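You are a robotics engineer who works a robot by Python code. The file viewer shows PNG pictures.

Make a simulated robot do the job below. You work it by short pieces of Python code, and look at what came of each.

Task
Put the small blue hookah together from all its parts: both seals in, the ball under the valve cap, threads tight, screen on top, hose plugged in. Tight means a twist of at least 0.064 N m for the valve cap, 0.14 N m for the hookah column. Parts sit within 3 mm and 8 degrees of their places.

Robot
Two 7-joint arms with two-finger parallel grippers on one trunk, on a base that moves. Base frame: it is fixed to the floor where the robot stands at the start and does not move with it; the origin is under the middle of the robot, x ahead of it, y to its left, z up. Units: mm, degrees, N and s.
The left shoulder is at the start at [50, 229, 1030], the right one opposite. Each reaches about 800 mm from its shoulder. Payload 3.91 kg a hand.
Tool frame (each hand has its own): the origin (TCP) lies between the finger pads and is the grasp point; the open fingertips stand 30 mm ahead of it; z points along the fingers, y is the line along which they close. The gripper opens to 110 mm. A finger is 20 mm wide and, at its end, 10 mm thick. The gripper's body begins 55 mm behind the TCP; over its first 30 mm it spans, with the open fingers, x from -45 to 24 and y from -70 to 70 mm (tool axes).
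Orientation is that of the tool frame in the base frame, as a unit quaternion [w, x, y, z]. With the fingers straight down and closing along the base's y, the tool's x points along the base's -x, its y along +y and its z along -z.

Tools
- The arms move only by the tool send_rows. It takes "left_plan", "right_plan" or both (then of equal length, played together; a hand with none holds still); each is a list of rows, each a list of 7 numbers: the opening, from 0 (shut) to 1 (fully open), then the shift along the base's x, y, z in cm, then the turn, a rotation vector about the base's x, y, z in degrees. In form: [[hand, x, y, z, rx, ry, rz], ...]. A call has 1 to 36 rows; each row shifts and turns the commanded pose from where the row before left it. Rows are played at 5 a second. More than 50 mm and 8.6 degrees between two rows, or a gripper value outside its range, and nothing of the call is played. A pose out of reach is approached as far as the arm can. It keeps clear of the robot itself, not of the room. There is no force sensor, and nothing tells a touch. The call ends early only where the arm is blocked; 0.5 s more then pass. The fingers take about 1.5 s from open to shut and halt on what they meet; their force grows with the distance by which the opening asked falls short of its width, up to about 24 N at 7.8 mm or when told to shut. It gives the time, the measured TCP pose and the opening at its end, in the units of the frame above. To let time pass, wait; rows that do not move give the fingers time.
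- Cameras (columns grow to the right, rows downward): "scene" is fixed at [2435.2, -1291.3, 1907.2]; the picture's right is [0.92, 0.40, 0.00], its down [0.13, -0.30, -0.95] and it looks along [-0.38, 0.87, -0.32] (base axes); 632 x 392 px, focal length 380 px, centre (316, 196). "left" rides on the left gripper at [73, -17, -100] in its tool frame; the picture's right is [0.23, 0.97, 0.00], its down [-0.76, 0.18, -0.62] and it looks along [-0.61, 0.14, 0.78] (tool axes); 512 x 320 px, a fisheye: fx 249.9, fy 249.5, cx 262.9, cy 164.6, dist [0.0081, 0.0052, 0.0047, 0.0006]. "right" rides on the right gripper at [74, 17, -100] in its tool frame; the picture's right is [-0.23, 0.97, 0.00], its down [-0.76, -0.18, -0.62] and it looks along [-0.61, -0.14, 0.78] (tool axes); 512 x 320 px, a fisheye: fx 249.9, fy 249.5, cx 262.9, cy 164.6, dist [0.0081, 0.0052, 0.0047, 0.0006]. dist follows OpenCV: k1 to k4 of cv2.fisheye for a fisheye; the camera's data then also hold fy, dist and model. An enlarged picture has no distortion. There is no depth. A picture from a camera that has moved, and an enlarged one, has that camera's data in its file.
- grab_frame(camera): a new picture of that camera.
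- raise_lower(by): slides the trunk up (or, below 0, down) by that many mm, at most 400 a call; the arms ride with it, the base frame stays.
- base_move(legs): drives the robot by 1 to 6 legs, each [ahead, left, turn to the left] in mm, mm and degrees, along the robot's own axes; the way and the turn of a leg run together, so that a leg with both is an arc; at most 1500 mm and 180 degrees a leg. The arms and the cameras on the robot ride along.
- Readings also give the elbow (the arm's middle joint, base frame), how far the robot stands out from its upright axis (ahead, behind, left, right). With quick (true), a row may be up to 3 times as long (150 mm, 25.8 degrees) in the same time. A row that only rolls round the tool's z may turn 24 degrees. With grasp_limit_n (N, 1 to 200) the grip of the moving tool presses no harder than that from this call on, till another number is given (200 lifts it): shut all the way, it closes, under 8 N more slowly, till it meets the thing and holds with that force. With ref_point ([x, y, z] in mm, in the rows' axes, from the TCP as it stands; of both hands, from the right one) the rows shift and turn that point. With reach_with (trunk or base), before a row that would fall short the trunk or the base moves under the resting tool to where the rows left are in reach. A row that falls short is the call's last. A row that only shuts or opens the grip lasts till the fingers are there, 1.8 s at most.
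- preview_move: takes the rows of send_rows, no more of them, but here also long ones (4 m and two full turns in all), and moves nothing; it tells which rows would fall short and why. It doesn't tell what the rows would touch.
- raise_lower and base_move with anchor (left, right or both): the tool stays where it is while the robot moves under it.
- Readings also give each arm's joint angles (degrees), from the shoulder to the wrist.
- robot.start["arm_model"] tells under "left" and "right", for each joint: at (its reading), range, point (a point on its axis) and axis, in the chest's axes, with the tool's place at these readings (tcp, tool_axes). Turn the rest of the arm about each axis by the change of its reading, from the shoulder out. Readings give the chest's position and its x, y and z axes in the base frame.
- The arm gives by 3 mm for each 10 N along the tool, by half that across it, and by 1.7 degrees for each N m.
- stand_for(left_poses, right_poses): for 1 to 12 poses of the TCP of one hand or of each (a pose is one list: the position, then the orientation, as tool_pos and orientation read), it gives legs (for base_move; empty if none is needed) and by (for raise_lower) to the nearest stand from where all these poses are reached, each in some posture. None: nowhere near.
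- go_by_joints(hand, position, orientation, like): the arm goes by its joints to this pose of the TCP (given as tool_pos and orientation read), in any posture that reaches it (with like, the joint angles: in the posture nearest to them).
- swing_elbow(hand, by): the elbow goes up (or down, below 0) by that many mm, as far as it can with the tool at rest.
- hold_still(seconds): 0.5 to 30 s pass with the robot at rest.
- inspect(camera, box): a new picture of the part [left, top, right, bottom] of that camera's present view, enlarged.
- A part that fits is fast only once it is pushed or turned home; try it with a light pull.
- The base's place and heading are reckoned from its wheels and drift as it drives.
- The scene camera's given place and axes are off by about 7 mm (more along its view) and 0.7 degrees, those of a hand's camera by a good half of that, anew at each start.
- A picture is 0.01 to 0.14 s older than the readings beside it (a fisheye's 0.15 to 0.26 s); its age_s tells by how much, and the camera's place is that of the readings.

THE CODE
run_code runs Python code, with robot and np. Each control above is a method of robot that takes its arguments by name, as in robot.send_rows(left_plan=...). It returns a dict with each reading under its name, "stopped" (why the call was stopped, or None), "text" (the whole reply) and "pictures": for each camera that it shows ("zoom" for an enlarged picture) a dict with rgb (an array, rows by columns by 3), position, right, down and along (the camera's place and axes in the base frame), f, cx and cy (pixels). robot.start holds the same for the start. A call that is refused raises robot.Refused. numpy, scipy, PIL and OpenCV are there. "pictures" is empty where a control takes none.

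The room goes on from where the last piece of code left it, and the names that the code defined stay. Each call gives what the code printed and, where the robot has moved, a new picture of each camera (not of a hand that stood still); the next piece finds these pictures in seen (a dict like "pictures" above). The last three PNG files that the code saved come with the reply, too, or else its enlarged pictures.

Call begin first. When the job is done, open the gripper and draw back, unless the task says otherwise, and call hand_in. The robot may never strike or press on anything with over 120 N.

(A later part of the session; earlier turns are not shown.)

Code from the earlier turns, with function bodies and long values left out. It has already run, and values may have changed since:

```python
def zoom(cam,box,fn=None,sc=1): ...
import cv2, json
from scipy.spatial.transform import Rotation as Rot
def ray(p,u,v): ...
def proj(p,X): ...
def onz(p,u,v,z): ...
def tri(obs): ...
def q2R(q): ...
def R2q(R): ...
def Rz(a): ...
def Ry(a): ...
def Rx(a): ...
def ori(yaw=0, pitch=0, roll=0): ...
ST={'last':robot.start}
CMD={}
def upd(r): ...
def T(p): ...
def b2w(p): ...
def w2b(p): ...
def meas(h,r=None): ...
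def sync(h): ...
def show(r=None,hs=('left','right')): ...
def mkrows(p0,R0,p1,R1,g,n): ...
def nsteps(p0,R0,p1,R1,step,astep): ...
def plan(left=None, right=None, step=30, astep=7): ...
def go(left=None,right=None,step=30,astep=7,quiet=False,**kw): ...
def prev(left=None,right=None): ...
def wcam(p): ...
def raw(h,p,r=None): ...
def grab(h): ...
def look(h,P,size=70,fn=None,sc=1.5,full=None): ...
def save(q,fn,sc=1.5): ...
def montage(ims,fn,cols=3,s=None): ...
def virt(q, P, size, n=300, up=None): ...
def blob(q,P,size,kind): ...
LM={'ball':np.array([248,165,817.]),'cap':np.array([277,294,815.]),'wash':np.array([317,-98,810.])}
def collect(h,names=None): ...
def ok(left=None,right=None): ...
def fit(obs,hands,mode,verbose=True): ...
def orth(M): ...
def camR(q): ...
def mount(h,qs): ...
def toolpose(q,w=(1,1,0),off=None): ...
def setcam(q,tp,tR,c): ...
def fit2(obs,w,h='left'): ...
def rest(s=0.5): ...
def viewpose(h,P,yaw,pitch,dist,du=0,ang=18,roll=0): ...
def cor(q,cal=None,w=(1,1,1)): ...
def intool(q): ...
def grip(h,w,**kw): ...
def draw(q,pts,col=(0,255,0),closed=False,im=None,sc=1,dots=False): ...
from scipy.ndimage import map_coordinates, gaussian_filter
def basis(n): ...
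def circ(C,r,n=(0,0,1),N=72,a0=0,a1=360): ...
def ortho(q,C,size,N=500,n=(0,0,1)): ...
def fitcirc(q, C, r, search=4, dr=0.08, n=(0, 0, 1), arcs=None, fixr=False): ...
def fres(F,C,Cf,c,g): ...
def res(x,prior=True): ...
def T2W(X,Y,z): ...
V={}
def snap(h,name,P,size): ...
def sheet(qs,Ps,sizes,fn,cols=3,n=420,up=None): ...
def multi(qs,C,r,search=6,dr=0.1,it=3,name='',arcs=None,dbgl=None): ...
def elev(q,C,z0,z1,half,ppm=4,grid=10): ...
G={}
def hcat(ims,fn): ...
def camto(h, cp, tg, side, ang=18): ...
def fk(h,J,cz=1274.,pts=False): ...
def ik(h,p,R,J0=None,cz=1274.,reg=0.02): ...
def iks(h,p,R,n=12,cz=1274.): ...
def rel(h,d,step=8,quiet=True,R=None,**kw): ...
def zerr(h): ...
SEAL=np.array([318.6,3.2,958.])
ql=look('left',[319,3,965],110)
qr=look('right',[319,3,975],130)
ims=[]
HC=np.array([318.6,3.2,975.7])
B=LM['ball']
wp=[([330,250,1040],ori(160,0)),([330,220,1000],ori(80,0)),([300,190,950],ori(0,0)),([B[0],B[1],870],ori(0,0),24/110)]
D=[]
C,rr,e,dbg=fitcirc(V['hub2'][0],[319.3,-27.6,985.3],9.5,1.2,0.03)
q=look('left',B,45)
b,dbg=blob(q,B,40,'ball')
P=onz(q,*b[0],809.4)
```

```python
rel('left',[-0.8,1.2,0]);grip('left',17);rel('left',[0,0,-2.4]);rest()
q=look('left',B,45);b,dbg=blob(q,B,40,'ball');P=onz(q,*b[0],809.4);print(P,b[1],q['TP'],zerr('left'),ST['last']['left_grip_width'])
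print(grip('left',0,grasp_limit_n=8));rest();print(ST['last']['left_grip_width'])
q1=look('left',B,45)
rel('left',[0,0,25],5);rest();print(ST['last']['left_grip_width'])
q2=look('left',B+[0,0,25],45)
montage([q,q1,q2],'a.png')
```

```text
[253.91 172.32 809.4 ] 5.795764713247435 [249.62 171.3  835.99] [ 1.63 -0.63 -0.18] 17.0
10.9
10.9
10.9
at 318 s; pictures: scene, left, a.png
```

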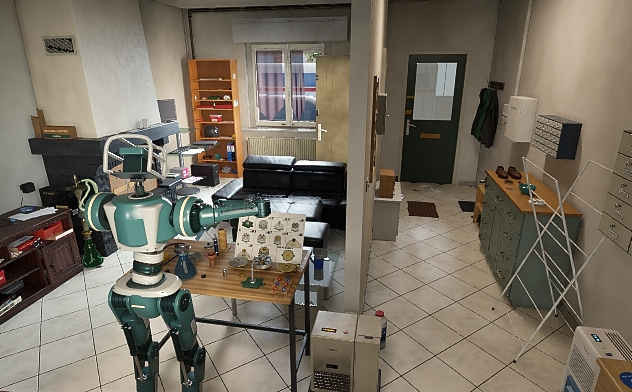

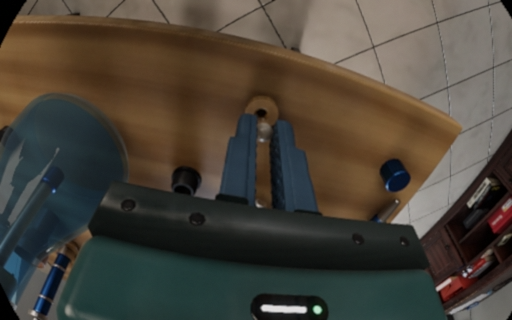

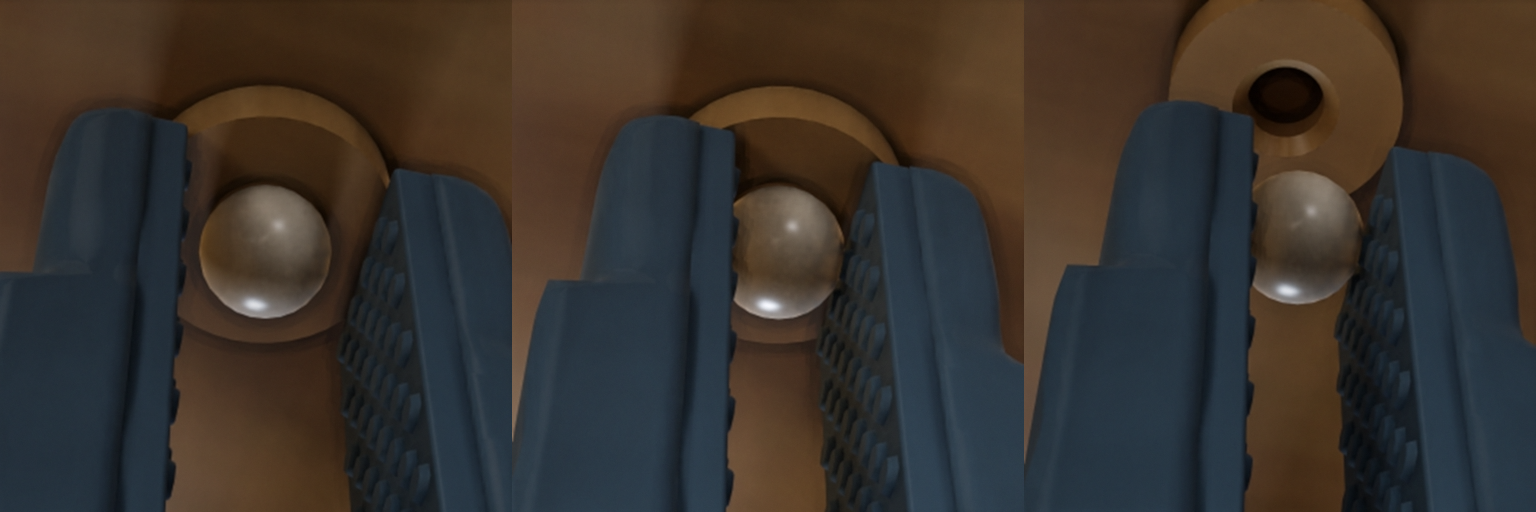

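```python
p,o=camto('right',[315,-295,1000],[319,-15,988],(1,0,-1));OBSV=(p,o)
wp=[([345,-220,1060],ori(-140,-20)),(p+[0,-10,15],o),(p,o)]
if ok(right=wp): go(right=wp,astep=8)
VV=np.array([319.5,-27.7,986.])
go(left=[([255,170,1060],None),([VV[0]-1,VV[1],1060],None),([VV[0]-1,VV[1],1026],None)],step=20);rest(1)
ql=look('left',VV+[0,0,5],45);qr=look('right',VV+[0,0,5],70)
C,rr,e,dbg=fitcirc(ql,VV,9.5,2,0.03,arcs=[(110,250)],fixr=True);print(C,e,ql['TP'],ST['last']['left_grip_width'])
hcat([elev(qr,VV,965,1015,25,10),draw(ql,circ(VV,9.5),closed=True),dbg],'a.png')
```

```text
r [ 303.59 -178.18 1030.  ] d [ 0.27  1.7  -1.58] dR [0.21, 0.25, 0.24] w 110.2 J [  62   84 -106  125    0   30    2] E [  88. -536. 1251.]
t 322.9 chest [  -0.66   -0.14 1279.8 ] stopped None
!! None ['left hand out of reach, approached as far as the arm can: row 9 (row 9: joint 4 at its end (1 is at the shoulder); short by 17.0 mm and 0.0 degrees)']
l [ 256.47  169.73 1022.4 ] d [-62.03 197.43  -3.6 ] dR [0.25, 0.05, -0.06] w 10.9 J [  91   52 -110  144 -106   78  -87] E [ 256.  462. 1279.]
r [ 303.37 -177.81 1030.4 ] d [ 0.06  2.07 -1.18] dR [0.15, 0.28, 0.39] w 110.2 J [  62   84 -107  124    0   30    1] E [  90. -532. 1252.]
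t 325.1 chest [  -1.41   -0.25 1282.6 ] stopped None
Traceback (most recent call last):
  File "code55", line 6, in <module>
    go(left=[([255,170,1060],None),([VV[0]-1,VV[1],1060],None),([VV[0]-1,VV[1],1026],None)],step=20);rest(1)
    ~~^^^^^^^^^^^^^^^^^^^^^^^^^^^^^^^^^^^^^^^^^^^^^^^^^^^^^^^^^^^^^^^^^^^^^^^^^^^^^^^^^^^^^^^^^^^^^^
  File "code13", line 46, in go
    raise RuntimeError('stopped')
RuntimeError: stopped
at 325 s; pictures: scene, right, left
```

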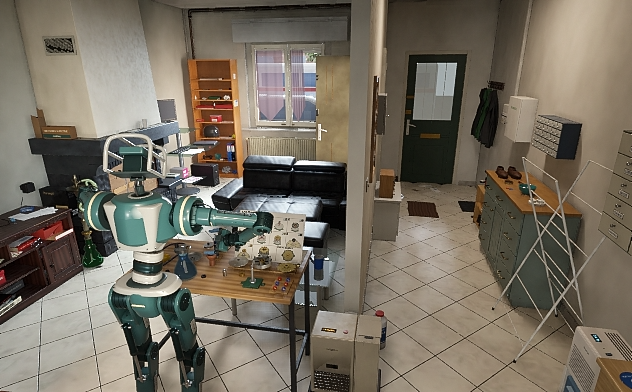

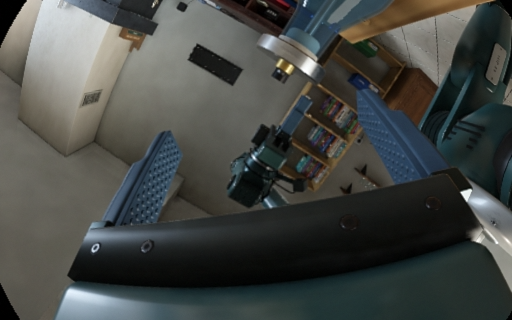

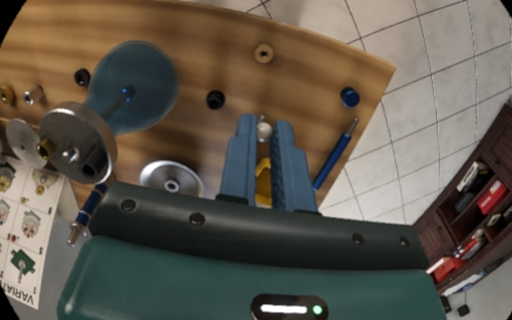

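```python
_go=go
def go(left=None,right=None,check=True,**kw):
    if check and not ok(left,right): raise RuntimeError('preview failed, nothing moved')
    return _go(left,right,**kw)
go(left=([320,150,1040],ori(0,0)),step=20);rest()
def resync(h,n=3):
    ds=[]
    for i in range(n):
        s=1 if i%2==0 else -1
        rel(h,[3*s,3*s,3*s],10);rest();q=grab(h);tp,tR=toolpose(q,(1,1,0));ds.append(np.r_[tp-CMD[h][0],Rot.from_matrix(tR@CMD[h][1].T).as_rotvec(degrees=True)])
    ds=np.array(ds);print(ds);d=ds.mean(0)
    CMD[h][0]=CMD[h][0]+d[:3];CMD[h][1]=Rot.from_rotvec(np.radians(d[3:])).as_matrix()@CMD[h][1]
resync('left',4)
go(left=[([320,100,1060],ori(0,0)),([VV[0],VV[1],1060],None),([VV[0],VV[1],1026],None)],step=20);rest(1)
ql=look('left',VV+[0,0,5],45);qr=look('right',VV+[0,0,5],70)
C,rr,e,dbg=fitcirc(ql,VV,9.5,2,0.03,arcs=[(110,250)],fixr=True);print(C,e,ql['TP'],ST['last']['left_grip_width'])
hcat([elev(qr,VV,965,1015,25,10),draw(ql,circ(VV,9.5),closed=True),dbg],'a.png')
```

```text
l [ 320.33  149.9  1041.4 ] d [ 0.33 -0.1   1.4 ] dR [0.27, 0.21, -0.06] w 10.9 J [  94   46 -104  131  -96   80  -95] E [ 278.  441. 1288.]
t 326.4 chest [  -1.26    0.33 1277.4 ] stopped None
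[[ 0.81  0.37  0.94  0.17  0.03 -0.03]
 [ 0.64  0.24  0.8   0.2   0.11 -0.  ]
 [ 0.45  0.37  0.28  0.24  0.07 -0.01]
 [ 1.19 -0.1   0.54  0.19  0.11 -0.05]]
l [ 320.22  -29.05 1025.6 ] d [ 0.72 -1.35 -0.4 ] dR [-0.16, 0.02, 0.51] w 10.9 J [  92   10 -102  111  -93   78  -78] E [ 356.  264. 1275.]
t 333.8 chest [  -0.22   -0.05 1270.9 ] stopped None
[318.85 -27.21 986.  ] 0.014923425066854725 [ 319.99  -28.32 1025.52] 10.9
at 335 s; pictures: scene, left, a.png
```

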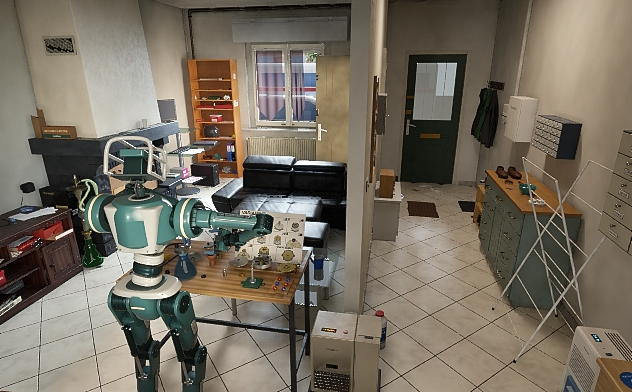

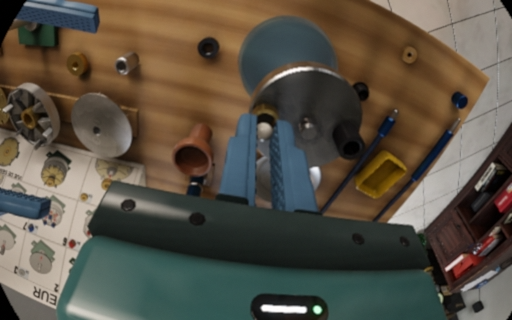

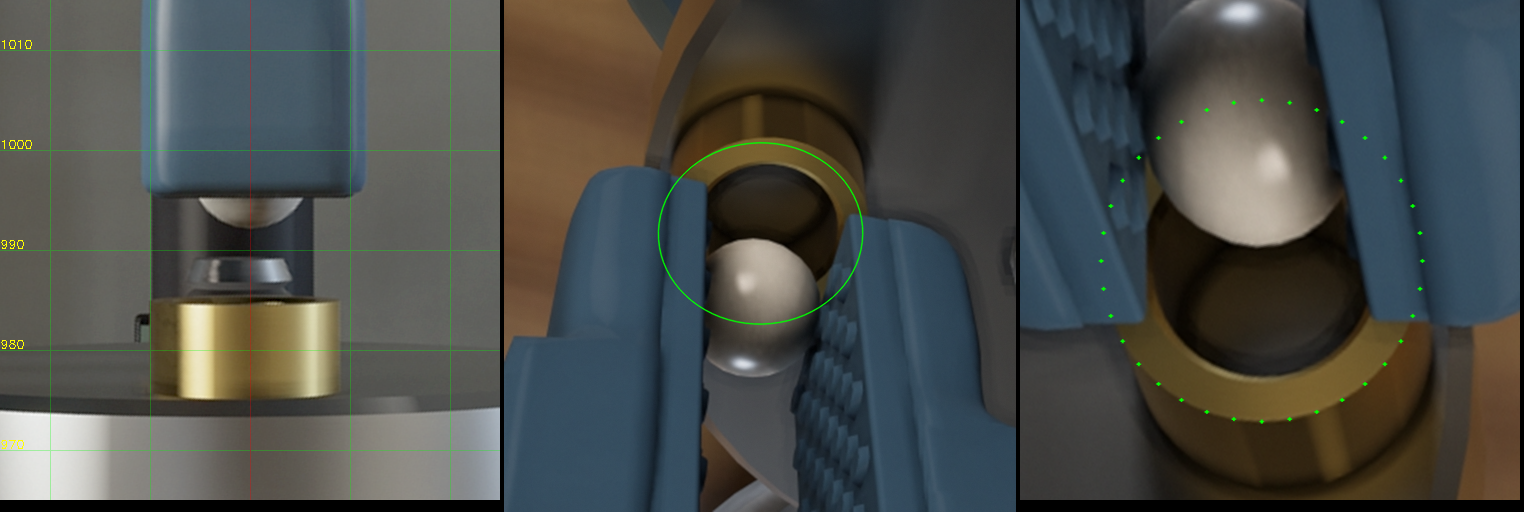

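```python
rel('left',[-0.5,1.0,-6],3);rel('left',[0,0,-3.2],2);rest()
ql=look('left',VV+[0,0,2],45);qr=look('right',VV+[0,0,5],70)
C,rr,e,dbg=fitcirc(ql,[319.2,-27.5,985.4],9.5,2,0.03,arcs=[(140,220)],fixr=True);print(C,e,ql['TP'],zerr('left'))
hcat([elev(qr,VV,965,1015,25,10),ql['rgb']],'a.png')
```

```text
[318.3  -27.78 985.4 ] 0.0184752103572943 [ 318.34  -26.89 1016.18] [-1.04 -0.27 -0.96]
at 337 s; pictures: scene, left, a.png
```

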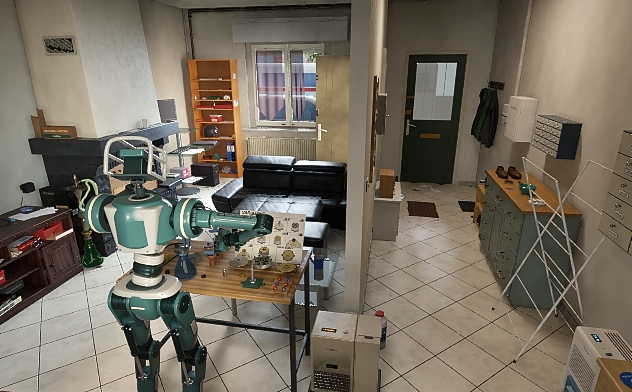

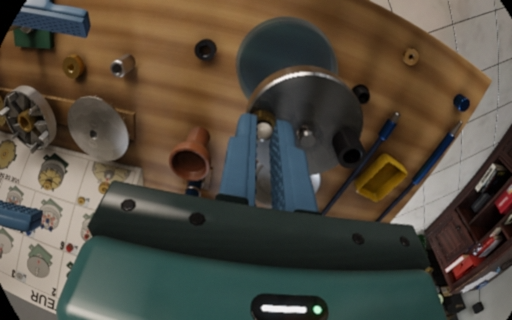

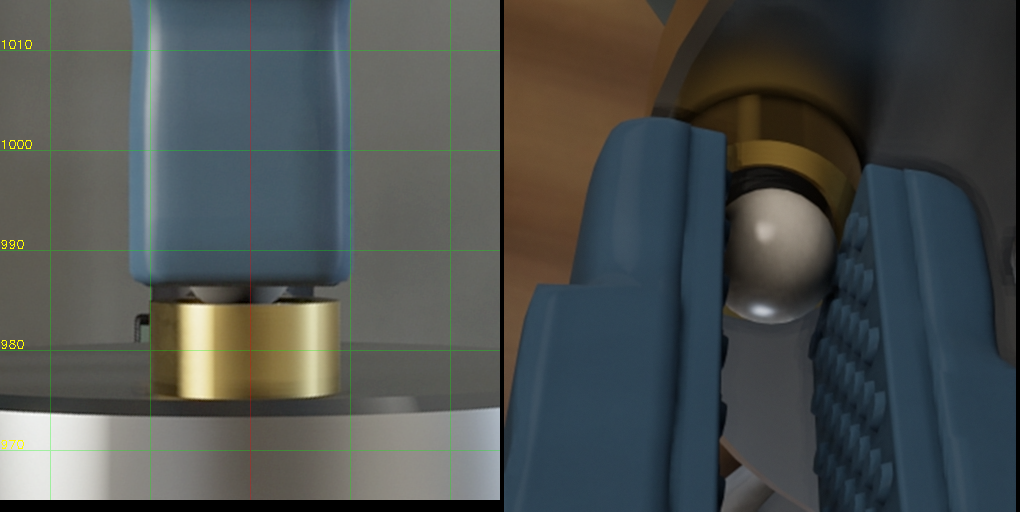

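```python
rel('left',[0.5,-0.4,-0.6],2);grip('left',15.5);rest(1)
rel('left',[0,0,35],8);grip('left',40);rest()
ql=look('left',VV,45);qr=look('right',VV+[0,0,5],70)
C,rr,e,dbg=fitcirc(ql,[319.2,-27.5,985.4],9.5,2,0.03);print(C,rr,e,ql['TP'],zerr('left'))
hcat([elev(qr,VV,965,1015,25,10),ql['rgb']],'a.png')
```

```text
[319.39 -27.68 985.4 ] 9.536385530336545 0.02993638750563392 [ 319.57  -27.18 1051.01] [ 0.1  -0.13 -0.29]
at 342 s; pictures: scene, left, a.png
```

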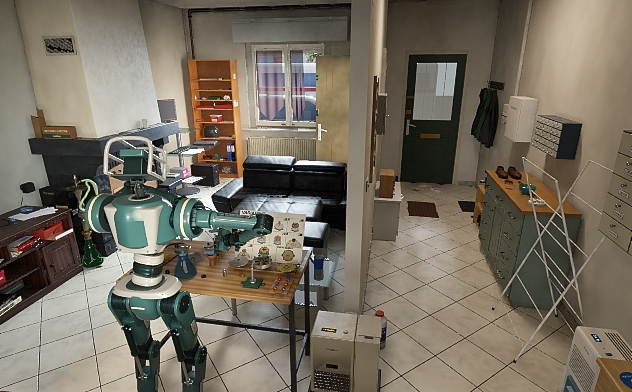

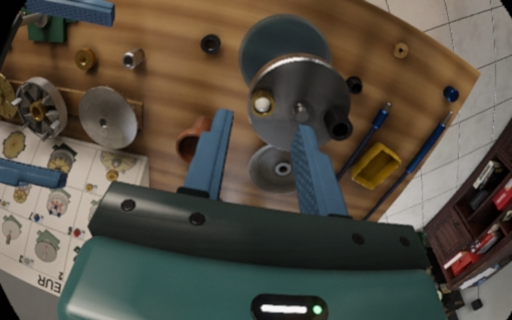

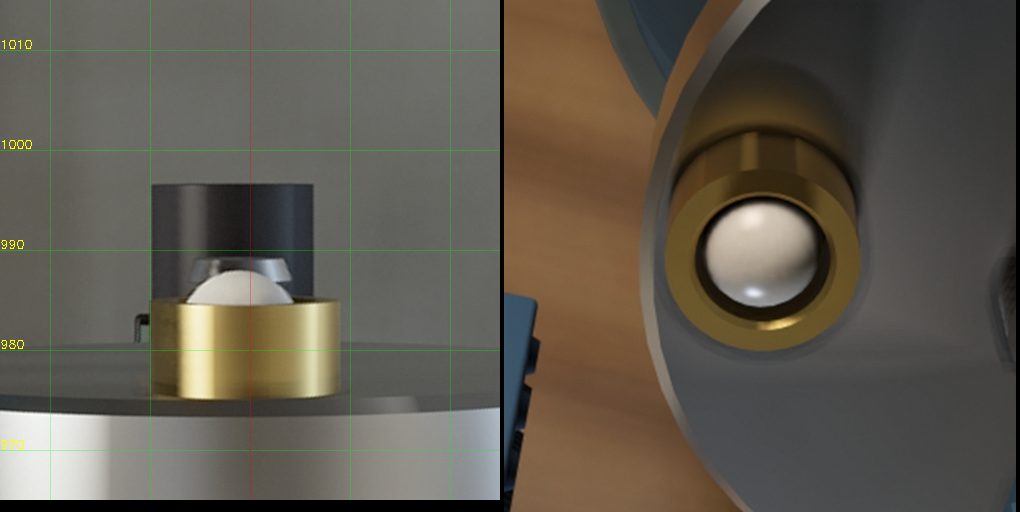

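```python
VV=np.array([319.3,-27.6,985.4]);CP=np.array([277.8,302.4,821.5])
wp=[([320,0,1070],None),([330,180,1050],ori(70,0)),([310,280,950],ori(150,0)),([CP[0],CP[1],880],ori(180,0),38/110)]
go(left=wp,astep=8);rest()
q=look('left',CP,50);V['cap'].append(q);D=[]
# the six vent holes give the centre of the top
def holes(q,C):
    O=ortho(q,C,24,400).astype(float);b=O[...,2]-O[...,0];b=gaussian_filter(b,2)
    yy,xx=np.mgrid[:400,:400];ins=np.hypot(yy-200,xx-200)<150
    m=((b<np.median(b[ins])*0.5)&ins).astype(np.uint8);n,lab,st,ce=cv2.connectedComponentsWithStats(m)
    k=[i for i in range(1,n) if 300<st[i,4]<2500];pts=np.array([[C[0]+(199.5-ce[i][1])*0.06,C[1]+(199.5-ce[i][0])*0.06,C[2]] for i in k])
    return pts,O.astype(np.uint8)
obs=[]
for qq in V['cap']:
    pts,O=holes(qq,CP);D.append(O);c=pts.mean(0);print(len(pts),c,np.linalg.norm(pts-c,axis=1).mean());obs.append((qq,*proj(qq,c)[0]))
print(tri(obs),q['TP']);montage(D+[q],'a.png',4,350)
```

```text
l [277.07 302.01 879.7 ] d [-0.73 -0.39 -0.3 ] dR [-0.02, -0.16, 0.51] w 38.0 J [  70   73 -115  125 -124   60   64] E [ 148.  518. 1230.]
t 347.7 chest [   0.15    0.58 1275.9 ] stopped None
6 [277.8  302.83 821.5 ] 5.984285471807787
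6 [277.22 302.4  821.5 ] 5.98488441885982
6 [278.21 303.03 821.5 ] 5.9505634797166636
(array([277.36, 302.96, 820.11]), [0.3, 0.4, 0.2]) [277.63 302.06 879.32]
at 348 s; pictures: scene, left, a.png
```

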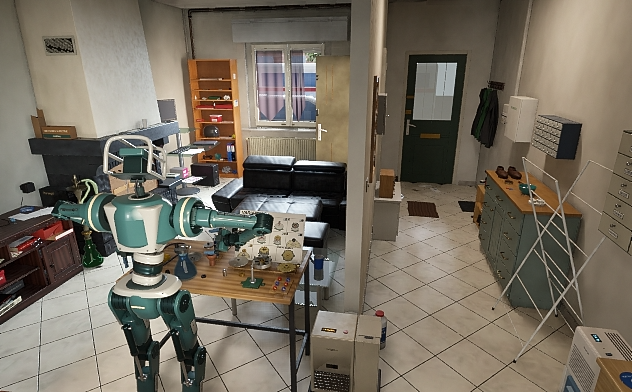

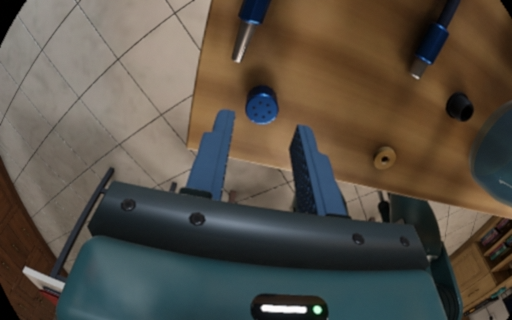

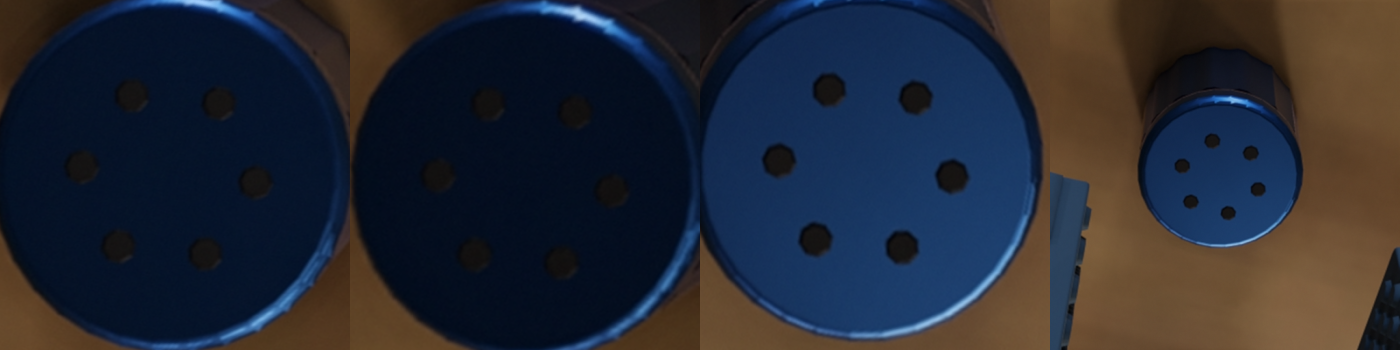

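```python
CP=np.array([277.4,303.0,820.2])
go(left=([277.6,303.3,837.5],None),step=10);rest()
q=look('left',CP,50);pts,O=holes(q,CP);c=pts.mean(0);print(len(pts),c,np.linalg.norm(pts-c,axis=1).mean(),q['TP'],q['TR'].T@(c-q['TP']))
d=c-q['TP'];d[2]=0
if np.linalg.norm(d)>0.4 and len(pts)==6: rel('left',d);rest()
print(grip('left',0,grasp_limit_n=12));rest()
rel('left',[0,0,30],8);rest()
q=look('left',CP+[0,0,30],50);pts,O=holes(q,CP+[0,0,30]);c=pts.mean(0);print(len(pts),c,np.linalg.norm(pts-c,axis=1).mean(),q['TP'],q['TR'].T@(c-q['TP']),ST['last']['left_grip_width'])
montage([q,O],'a.png')
```

```text
l [276.39 304.15 836.6 ] d [-1.21  0.85 -0.9 ] dR [0.0, 0.0, 0.35] w 38.0 J [  65   68 -116  119 -128   54   65] E [ 165.  513. 1212.]
t 349.6 chest [   0.25    0.56 1276.  ] stopped None
6 [277.98 302.75 820.2 ] 6.004536508164498 [276.96 303.08 837.02] [ 1.    0.34 16.82]
24.7
7 [277.78 301.61 850.2 ] 6.254220827218916 [277.46 302.73 867.  ] [ 0.3   1.12 16.8 ] 24.7
at 354 s; pictures: scene, left, a.png
```

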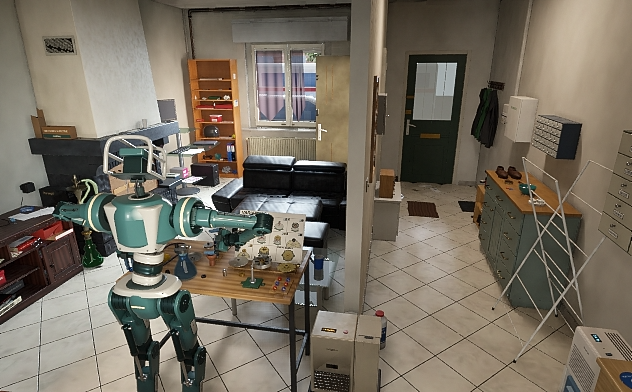

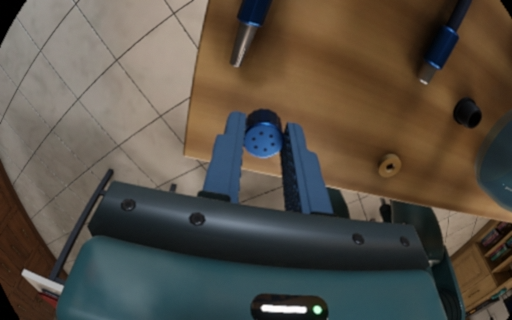

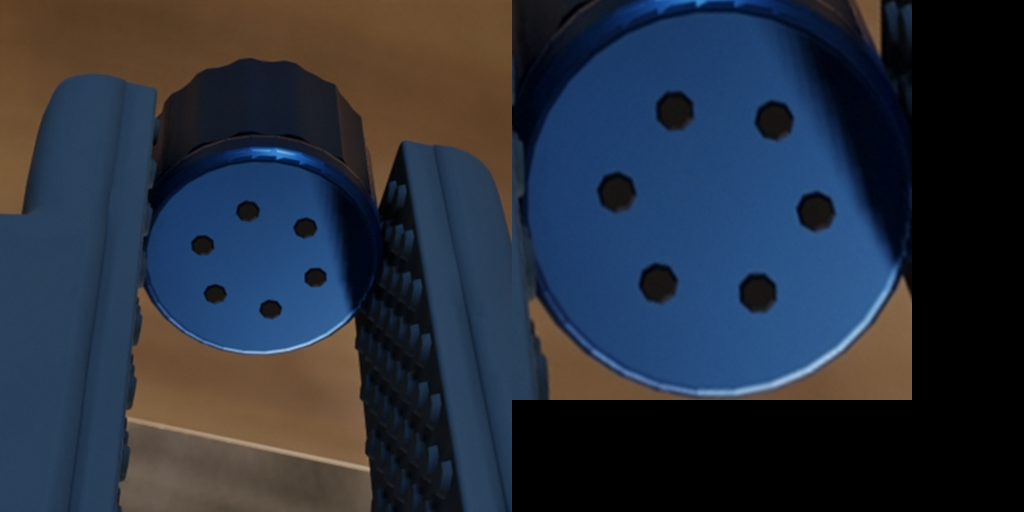

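```python
go(left=[([310,280,960],None),([330,150,1065],ori(210,0)),([VV[0],VV[1],1065],ori(238,0)),([VV[0],VV[1],1029],None)],step=20,astep=8);rest(1)
ql=look('left',VV+[0,0,8],55);qr=look('right',VV+[0,0,10],80)
hcat([elev(qr,VV,965,1020,25,10),draw(ql,circ(VV,9.5),closed=True)],'a.png');print(ql['TP'])
HC=np.array([319.2,3.4,975.6])
for yaw,up in [(-90,0),(-90,12),(-110,10),(-70,10),(-90,-15)]:
    o=ori(yaw,-90-up);p=HC-[0,0,9]-o[:,2]*13;print(yaw,up,p,'wrist',p-190*o[:,2],'cam',p+o@[68.5,16.4,-97]);iks('right',p,o,6)
```

```text
l [ 317.33  -26.65 1028.8 ] d [-1.97  0.95 -0.2 ] dR [0.15, 0.06, 0.15] w 24.7 J [ 86  11 -97 112 -96  84 159] E [ 358.  268. 1251.]
t 360.0 chest [   0.93    0.79 1275.  ] stopped None
[ 318.06  -26.86 1029.23]
-90 0 [319.2  -9.6 966.6] wrist [ 319.2 -199.6  966.6] cam [ 335.6 -106.6 1035.1]
   [  5.  33. -40. 103. -58.  50. -96.] elbow [  87. -386. 1008.]
   [  14.   40.  -54.  103.  -43.   41. -106.] elbow [ 122. -416. 1037.]
   [  67.   41. -124.  103. -139.  -40.   10.] elbow [ 272. -418. 1168.]
-90 12 [319.2   -9.32 963.9 ] wrist [ 319.2  -195.16  924.39] cam [ 335.6  -118.44 1010.73]
   [  -1.   23.  -31.   95.  -53.   62. -106.] elbow [  63. -340.  984.]
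   [  60.   37. -122.   95. -139.  -55.    8.] elbow [ 269. -402. 1137.]
   [  10.   34.  -50.   95.  -32.   52. -119.] elbow [ 108. -389. 1014.]
-110 10 [314.82  -8.63 964.34] wrist [ 250.82 -184.46  931.35] cam [ 293.49 -115.18 1014.96]
   [ -12.   25.  -31.  106.  -49.   39. -116.] elbow [   7. -350.  991.]
   [  44.   44. -107.  106. -124.  -43.  -17.] elbow [ 210. -430. 1100.]
   [  53.   41. -119.  106.   65.   49.  158.] elbow [ 239. -420. 1118.]
-70 10 [323.58  -8.63 964.34] wrist [ 387.58 -184.46  931.35] cam [ 375.73 -103.96 1014.96]
   [  14.   23.  -40.   83.  -51.   79. -101.] elbow [ 137. -338.  996.]
   [  23.   30.  -57.   83.  -36.   71. -110.] elbow [ 170. -370. 1025.]
   [  70.   27. -132.   83. -150.  -69.   25.] elbow [ 312. -356. 1166.]
-90 -15 [319.2   -9.16 969.96] wrist [ 319.2  -192.68 1019.14] cam [ 335.6   -85.12 1061.24]
   [ 21.  44. -58. 112. -69.  35. -76.] elbow [ 143. -433. 1059.]
   [  77.   42. -128.  112. -136.  -22.   11.] elbow [ 282. -425. 1207.]
at 361 s; pictures: scene, left, a.png
```

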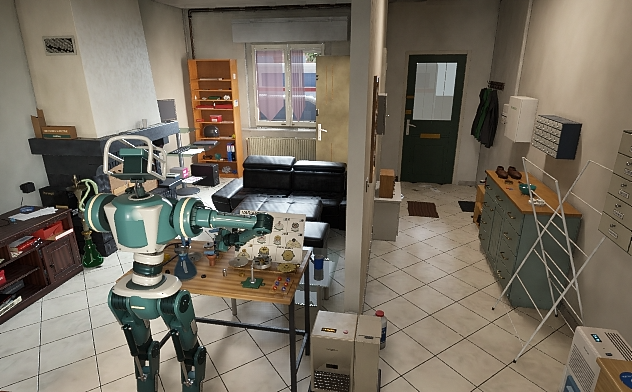

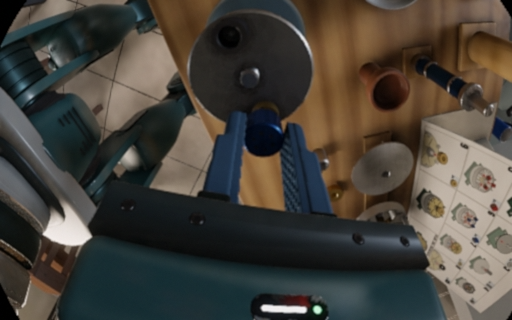

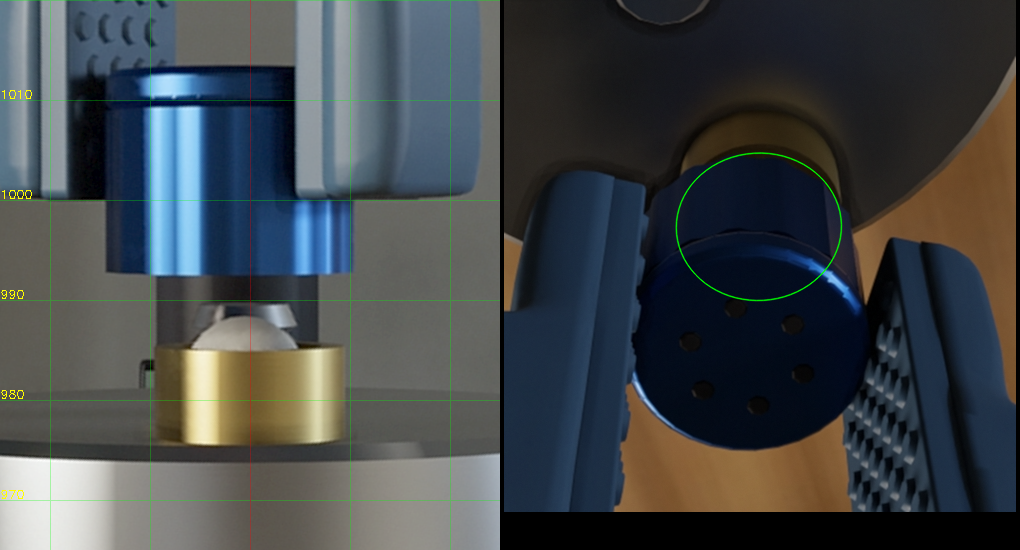

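```python
rel('left',[1.9,-0.7,0])
oH=ori(-90,-98);pH=HC-[0,0,9]-oH[:,2]*13
o1=camto('right',[315,-295,1000],[319,-15,988],(1,0,0.3))[1]
wp=[([300,-170,1000],o1),(pH+[0,-130,10],oH),(pH+[0,-70,0],oH)]
go(right=wp,astep=7);rest()
qr=look('right',HC,130);C,rr,e,dbg=fitcirc(qr,HC,41.6,3,0.03);print(C,rr,e,qr['TP']-CMD['right'][0])
hcat([elev(qr,HC,940,1020,55,7)],'a.png')
```

```text
r [319.35 -77.6  963.1 ] d [ 0.15  1.87 -1.69] dR [-0.35, 0.33, -0.07] w 110.2 J [  38   52  -89   97    5   52 -144] E [ 177. -462. 1113.]
t 366.7 chest [   0.81    0.72 1275.4 ] stopped None
[318.65   3.11 975.6 ] 43.32972229015447 0.1996142345665521 [ 1.08  1.16 -1.49]
at 367 s; pictures: scene, right, a.png
```

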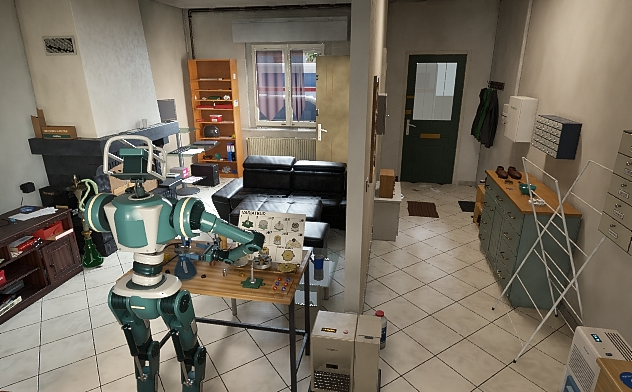

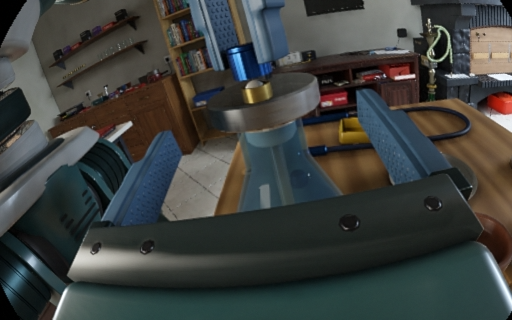

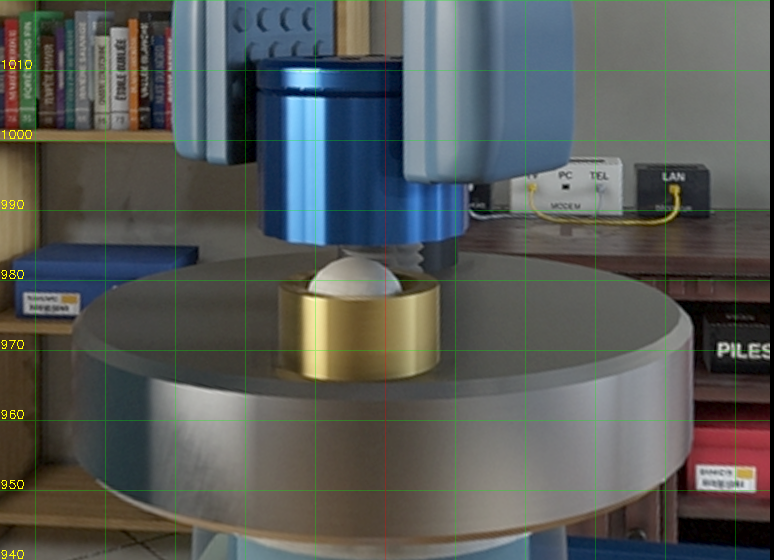

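```python
go(right=(pH+[-1.0,-1.2,1.3],oH),step=12);rest()
qr=look('right',HC,150);q0=qr
C,rr,e,dbg=fitcirc(qr,HC,41.6,3,0.05);print(C,rr,e,qr['TP'],qr['TR'].T@(C-qr['TP']))
C,rr,e,dbg2=fitcirc(qr,VV,9.5,2,0.03);print(C,rr,e)
montage([qr,dbg,dbg2],'a.png')
```

```text
r [318.55  -8.88 965.8 ] d [ 0.35  1.79 -0.29] dR [-0.43, 0.42, 0.0] w 110.2 J [  38   44  -88   98    6   42 -145] E [ 195. -429. 1087.]
t 368.7 chest [   0.86    0.91 1274.6 ] stopped None
[319.33  -0.06 975.6 ] 42.62064845694621 0.23108808448315957 [318.58  -9.37 965.62] [ 8.65  0.69 10.57]
[319.85 -29.85 985.4 ] 9.321548124604544 0.05899201923861628
at 369 s; pictures: scene, right, a.png
```

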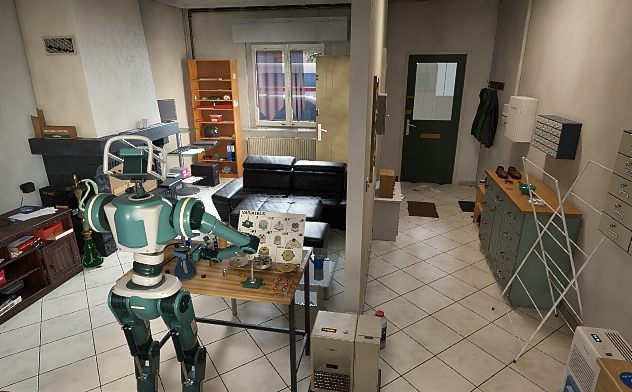

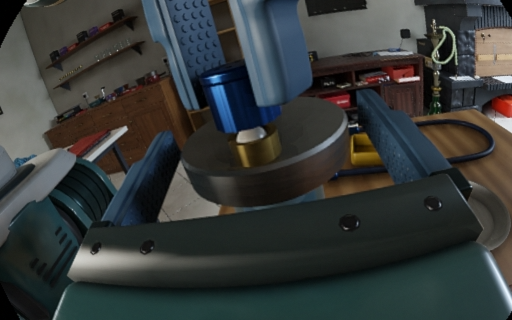

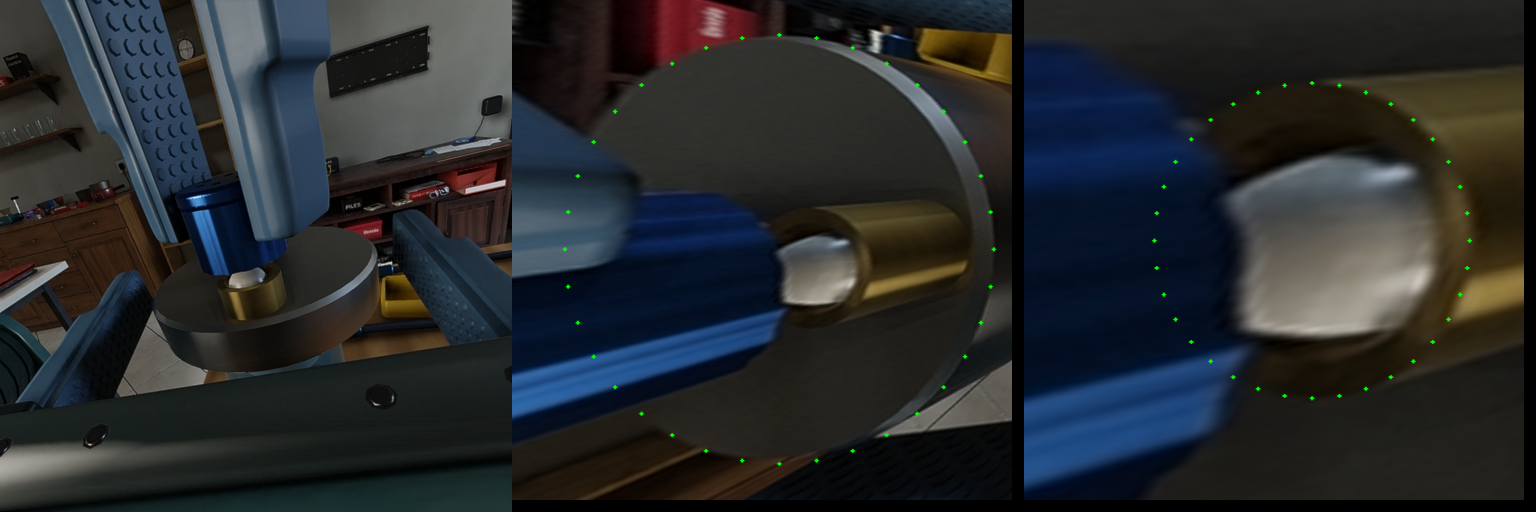

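```python
rel('right',[0.4,0,0]);print(grip('right',0,grasp_limit_n=200));rest(1);print(zerr('right'))
def capviews(fn=None):
    ql=look('left',VV+[0,0,8],55);qr=look('right',VV+[0,0,8],60)
    ims=[elev(qr,VV,962,1017,25,9),draw(ql,circ(VV-[0,0,9.6],9.5),closed=True)]
    if fn: hcat(ims,fn)
    return ql,qr,ims
ql,qr,_=capviews('a.png');print(ql['TP'],ST['last']['left_grip_width'])
```

```text
85.5
[ 1.02  2.03 -0.36]
[ 320.76  -28.22 1028.73] 24.7
at 372 s; pictures: scene, right, a.png
```

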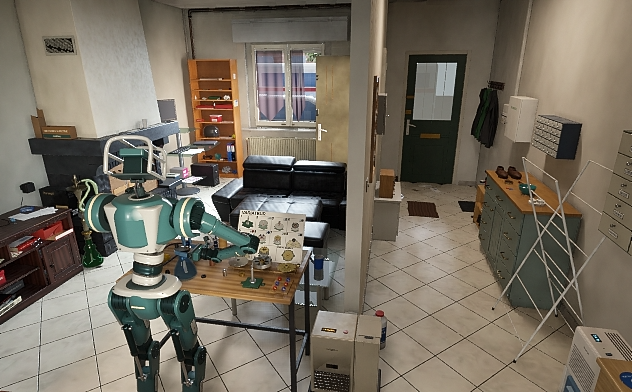

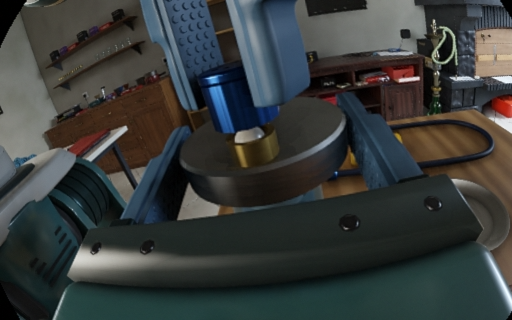

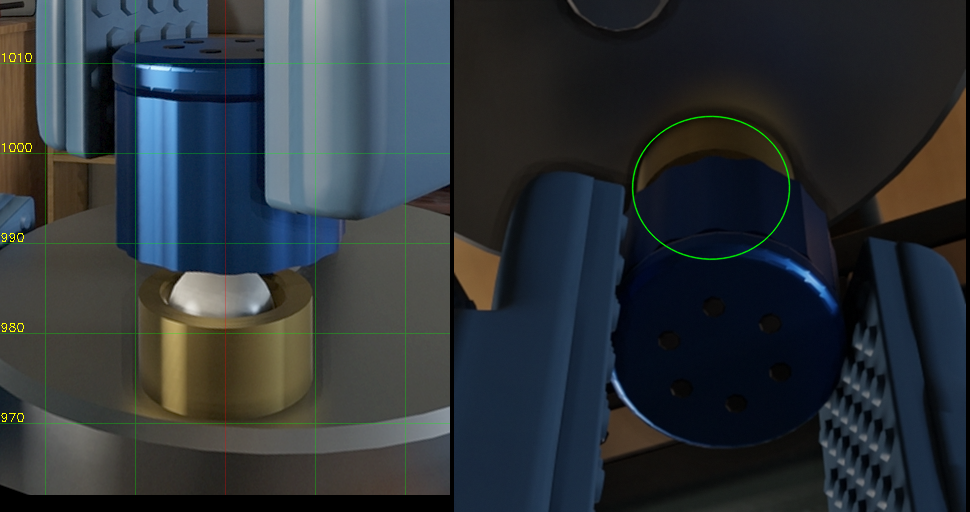

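```python
ims=[]
for d in ([-0.7,0.2,-7],[0,0,-3],[0,0,-3]):
    rel('left',d,2);rest();print(CMD['left'][0],zerr('left'),ST['last']['left_grip_width']);ims.append(capviews()[2][0])
hcat(ims,'a.png')
```

```text
[ 320.5  -28.1 1022. ] [-0.74  0.27  0.51] 24.7
[ 320.5  -28.1 1019. ] [-0.86 -0.11  0.06] 24.7
[ 320.5  -28.1 1016. ] [-0.42  0.2   0.36] 24.6
at 376 s; pictures: scene, left, a.png
```

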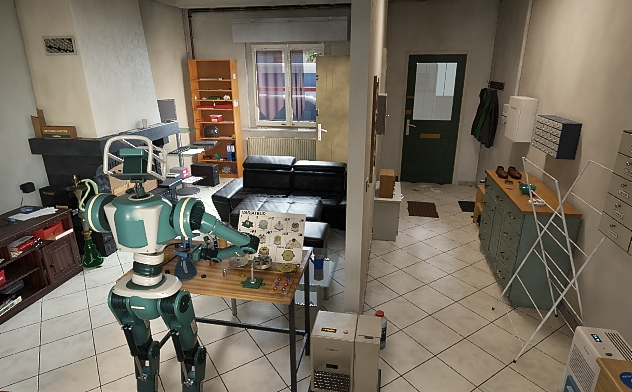

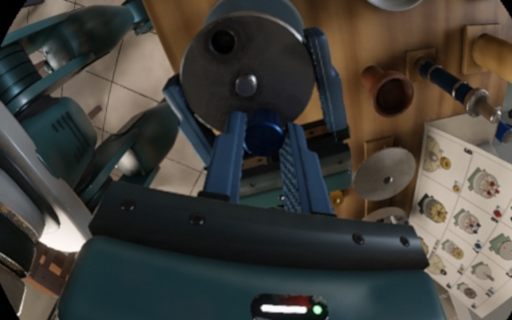

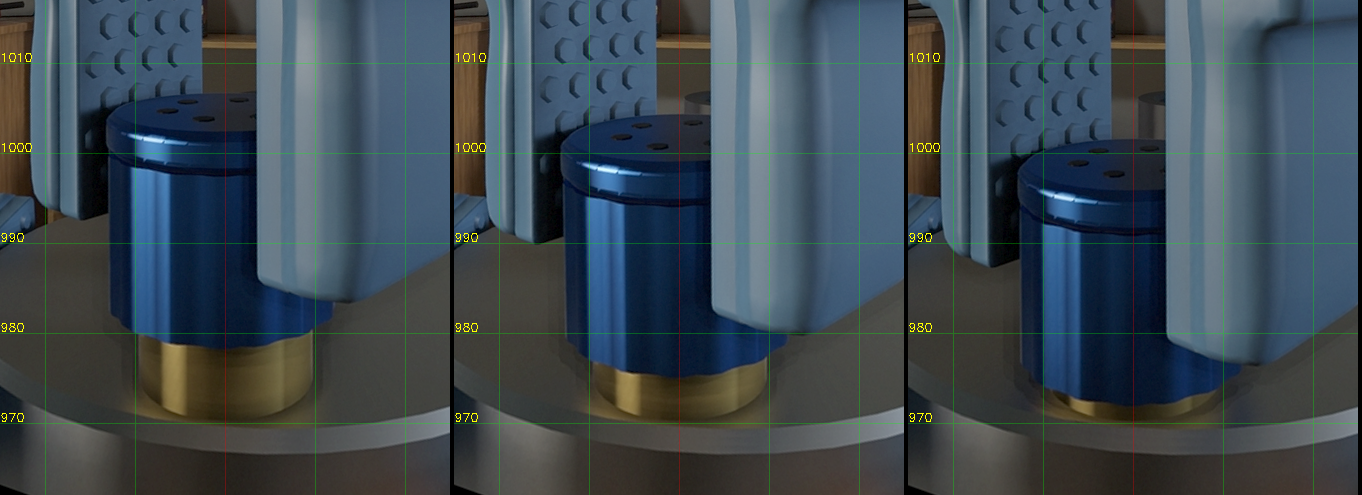

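```python
def capstate():
    f=grab('left');q=look('left',f['TP']+f['TR']@[0,0,17],45,full=f);k=intool(q)
    O=ortho(k,[0,0,16.8],24,400).astype(float)
    # darkness/greyness along a ring of 6 mm: phase of the sixth harmonic
    s=gaussian_filter(O[...,2]-O[...,0],2)/(gaussian_filter(O[...,2],2)+5)
    t=np.radians(np.arange(0,360,2.));v=map_coordinates(s,[199.5-100*np.cos(t),199.5-100*np.sin(t)],order=1)
    c=(-(v-v.mean())*np.exp(6j*t)).sum()
    tp,tR=toolpose(q,(1,1,0))
    return dict(ang=np.degrees(np.angle(c))/6,amp=abs(c)/180,err=tp-CMD['left'][0],tw=Rot.from_matrix(tR@CMD['left'][1].T).as_rotvec(degrees=True),z=tp[2],O=O.astype(np.uint8),q=q)
def turn(h,deg,dz=0,astep=7,**kw):
    go(**{h:(CMD[h][0]+[0,0,dz],Rz(deg)@CMD[h][1])},astep=astep,quiet=True,**kw)
YAW=238;ims=[];ims2=[]
rel('left',[0,0,-1.5],2)
for i in range(5):
    if i: turn('left',-30,-0.2);YAW-=30
    rest();s=capstate();print(YAW,'cmdz',CMD['left'][0][2].round(1),'z',s['z'].round(1),'err',s['err'],'tw',s['tw'],'ang',round(s['ang'],1),round(s['amp'],2),ST['last']['left_grip_width'],ST['last']['left_joint angles'][6])
    ims.append(elev(look('right',VV,50),VV,965,1005,18,8));ims2.append(cv2.resize(s['O'],(288,288)))
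hcat([np.vstack([a,b]) for a,b in zip(ims,ims2)],'a.png')
```

```text
238 cmdz 1014.5 z 1016.4 err [-0.45  0.24  1.87] tw [ 0.17 -0.07  0.16] ang -23.6 0.21 24.6 159.0
208 cmdz 1014.3 z 1015.7 err [-1.02  0.07  1.41] tw [ 0.1  -0.17  0.18] ang -23.2 0.25 24.6 129.2
178 cmdz 1014.1 z 1016.3 err [-1.24 -0.    2.2 ] tw [ 0.42 -0.13  0.24] ang -22.5 0.24 24.6 99.5
148 cmdz 1013.9 z 1015.6 err [-1.19 -0.19  1.67] tw [ 0.01 -0.51  0.39] ang -22.4 0.22 24.6 70.0
118 cmdz 1013.7 z 1015.8 err [-1.56 -0.4   2.12] tw [ 0.01 -0.4   0.29] ang -21.9 0.18 24.6 39.9
at 384 s; pictures: scene, left, a.png
```

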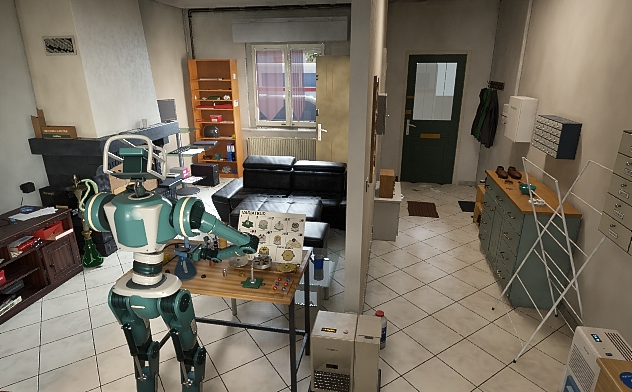

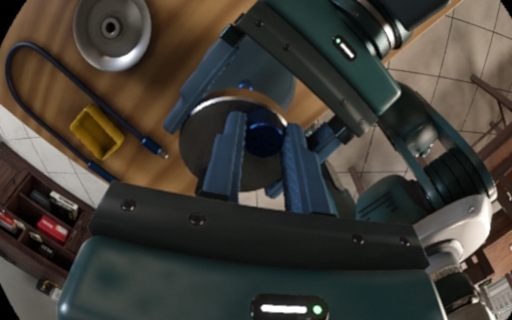

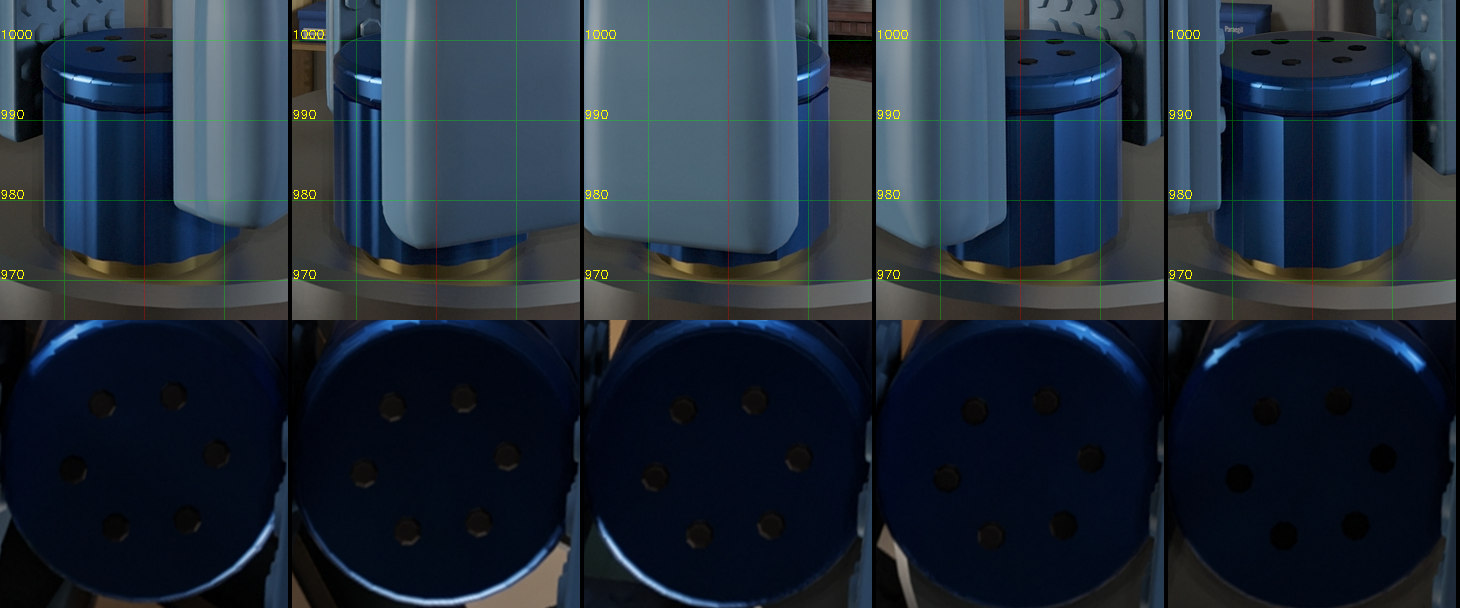

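```python
ims=[];ims2=[]
rel('left',[-0.6,0,0.3],2)
for i in range(8):
    turn('left',-25,-0.1);YAW-=25
    rest();s=capstate();print(YAW,'cmdz',CMD['left'][0][2].round(1),'z',s['z'].round(1),'err',s['err'],'tw',s['tw'],'ang',round(s['ang'],1),round(s['amp'],2),ST['last']['left_grip_width'],ST['last']['left_joint angles'][6])
    ims.append(elev(look('right',VV,50),VV,965,1005,16,6));ims2.append(cv2.resize(s['O'],(192,192)))
    if i and abs((s['ang']-a0+30)%60-30)>4: break
    a0=s['ang']
hcat([np.vstack([a,b]) for a,b in zip(ims,ims2)],'a.png')
```

```text
93 cmdz 1013.9 z 1015.4 err [-1.07 -0.62  1.52] tw [-0.05 -0.44  0.05] ang -21.7 0.18 24.6 14.9
68 cmdz 1013.8 z 1014.9 err [-1.8  -0.13  1.12] tw [-0.3  -0.22  0.1 ] ang -21.5 0.19 24.2 -10.2
43 cmdz 1013.7 z 1015.0 err [-1.12  0.12  1.29] tw [-0.33 -0.09  0.05] ang -21.5 0.2 24.2 -35.4
18 cmdz 1013.6 z 1015.3 err [-1.08  0.36  1.72] tw [-0.3   0.02  0.19] ang -21.3 0.19 24.2 -60.4
-7 cmdz 1013.5 z 1014.5 err [-0.5   0.99  0.96] tw [-0.09  0.19  0.16] ang -21.2 0.15 24.2 -85.4
-32 cmdz 1013.4 z 1014.7 err [-0.23  0.33  1.32] tw [0.08 0.09 0.23] ang -21.1 0.16 24.2 -110.2
-57 cmdz 1013.3 z 1015.3 err [-0.17 -0.06  1.98] tw [-0.02  0.13  0.14] ang -21.1 0.17 24.2 -135.4
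-82 cmdz 1013.2 z 1014.9 err [-0.14  0.01  1.74] tw [ 0.32  0.01 -0.02] ang -20.4 0.18 24.2 -160.3
at 398 s; pictures: scene, left, a.png
```

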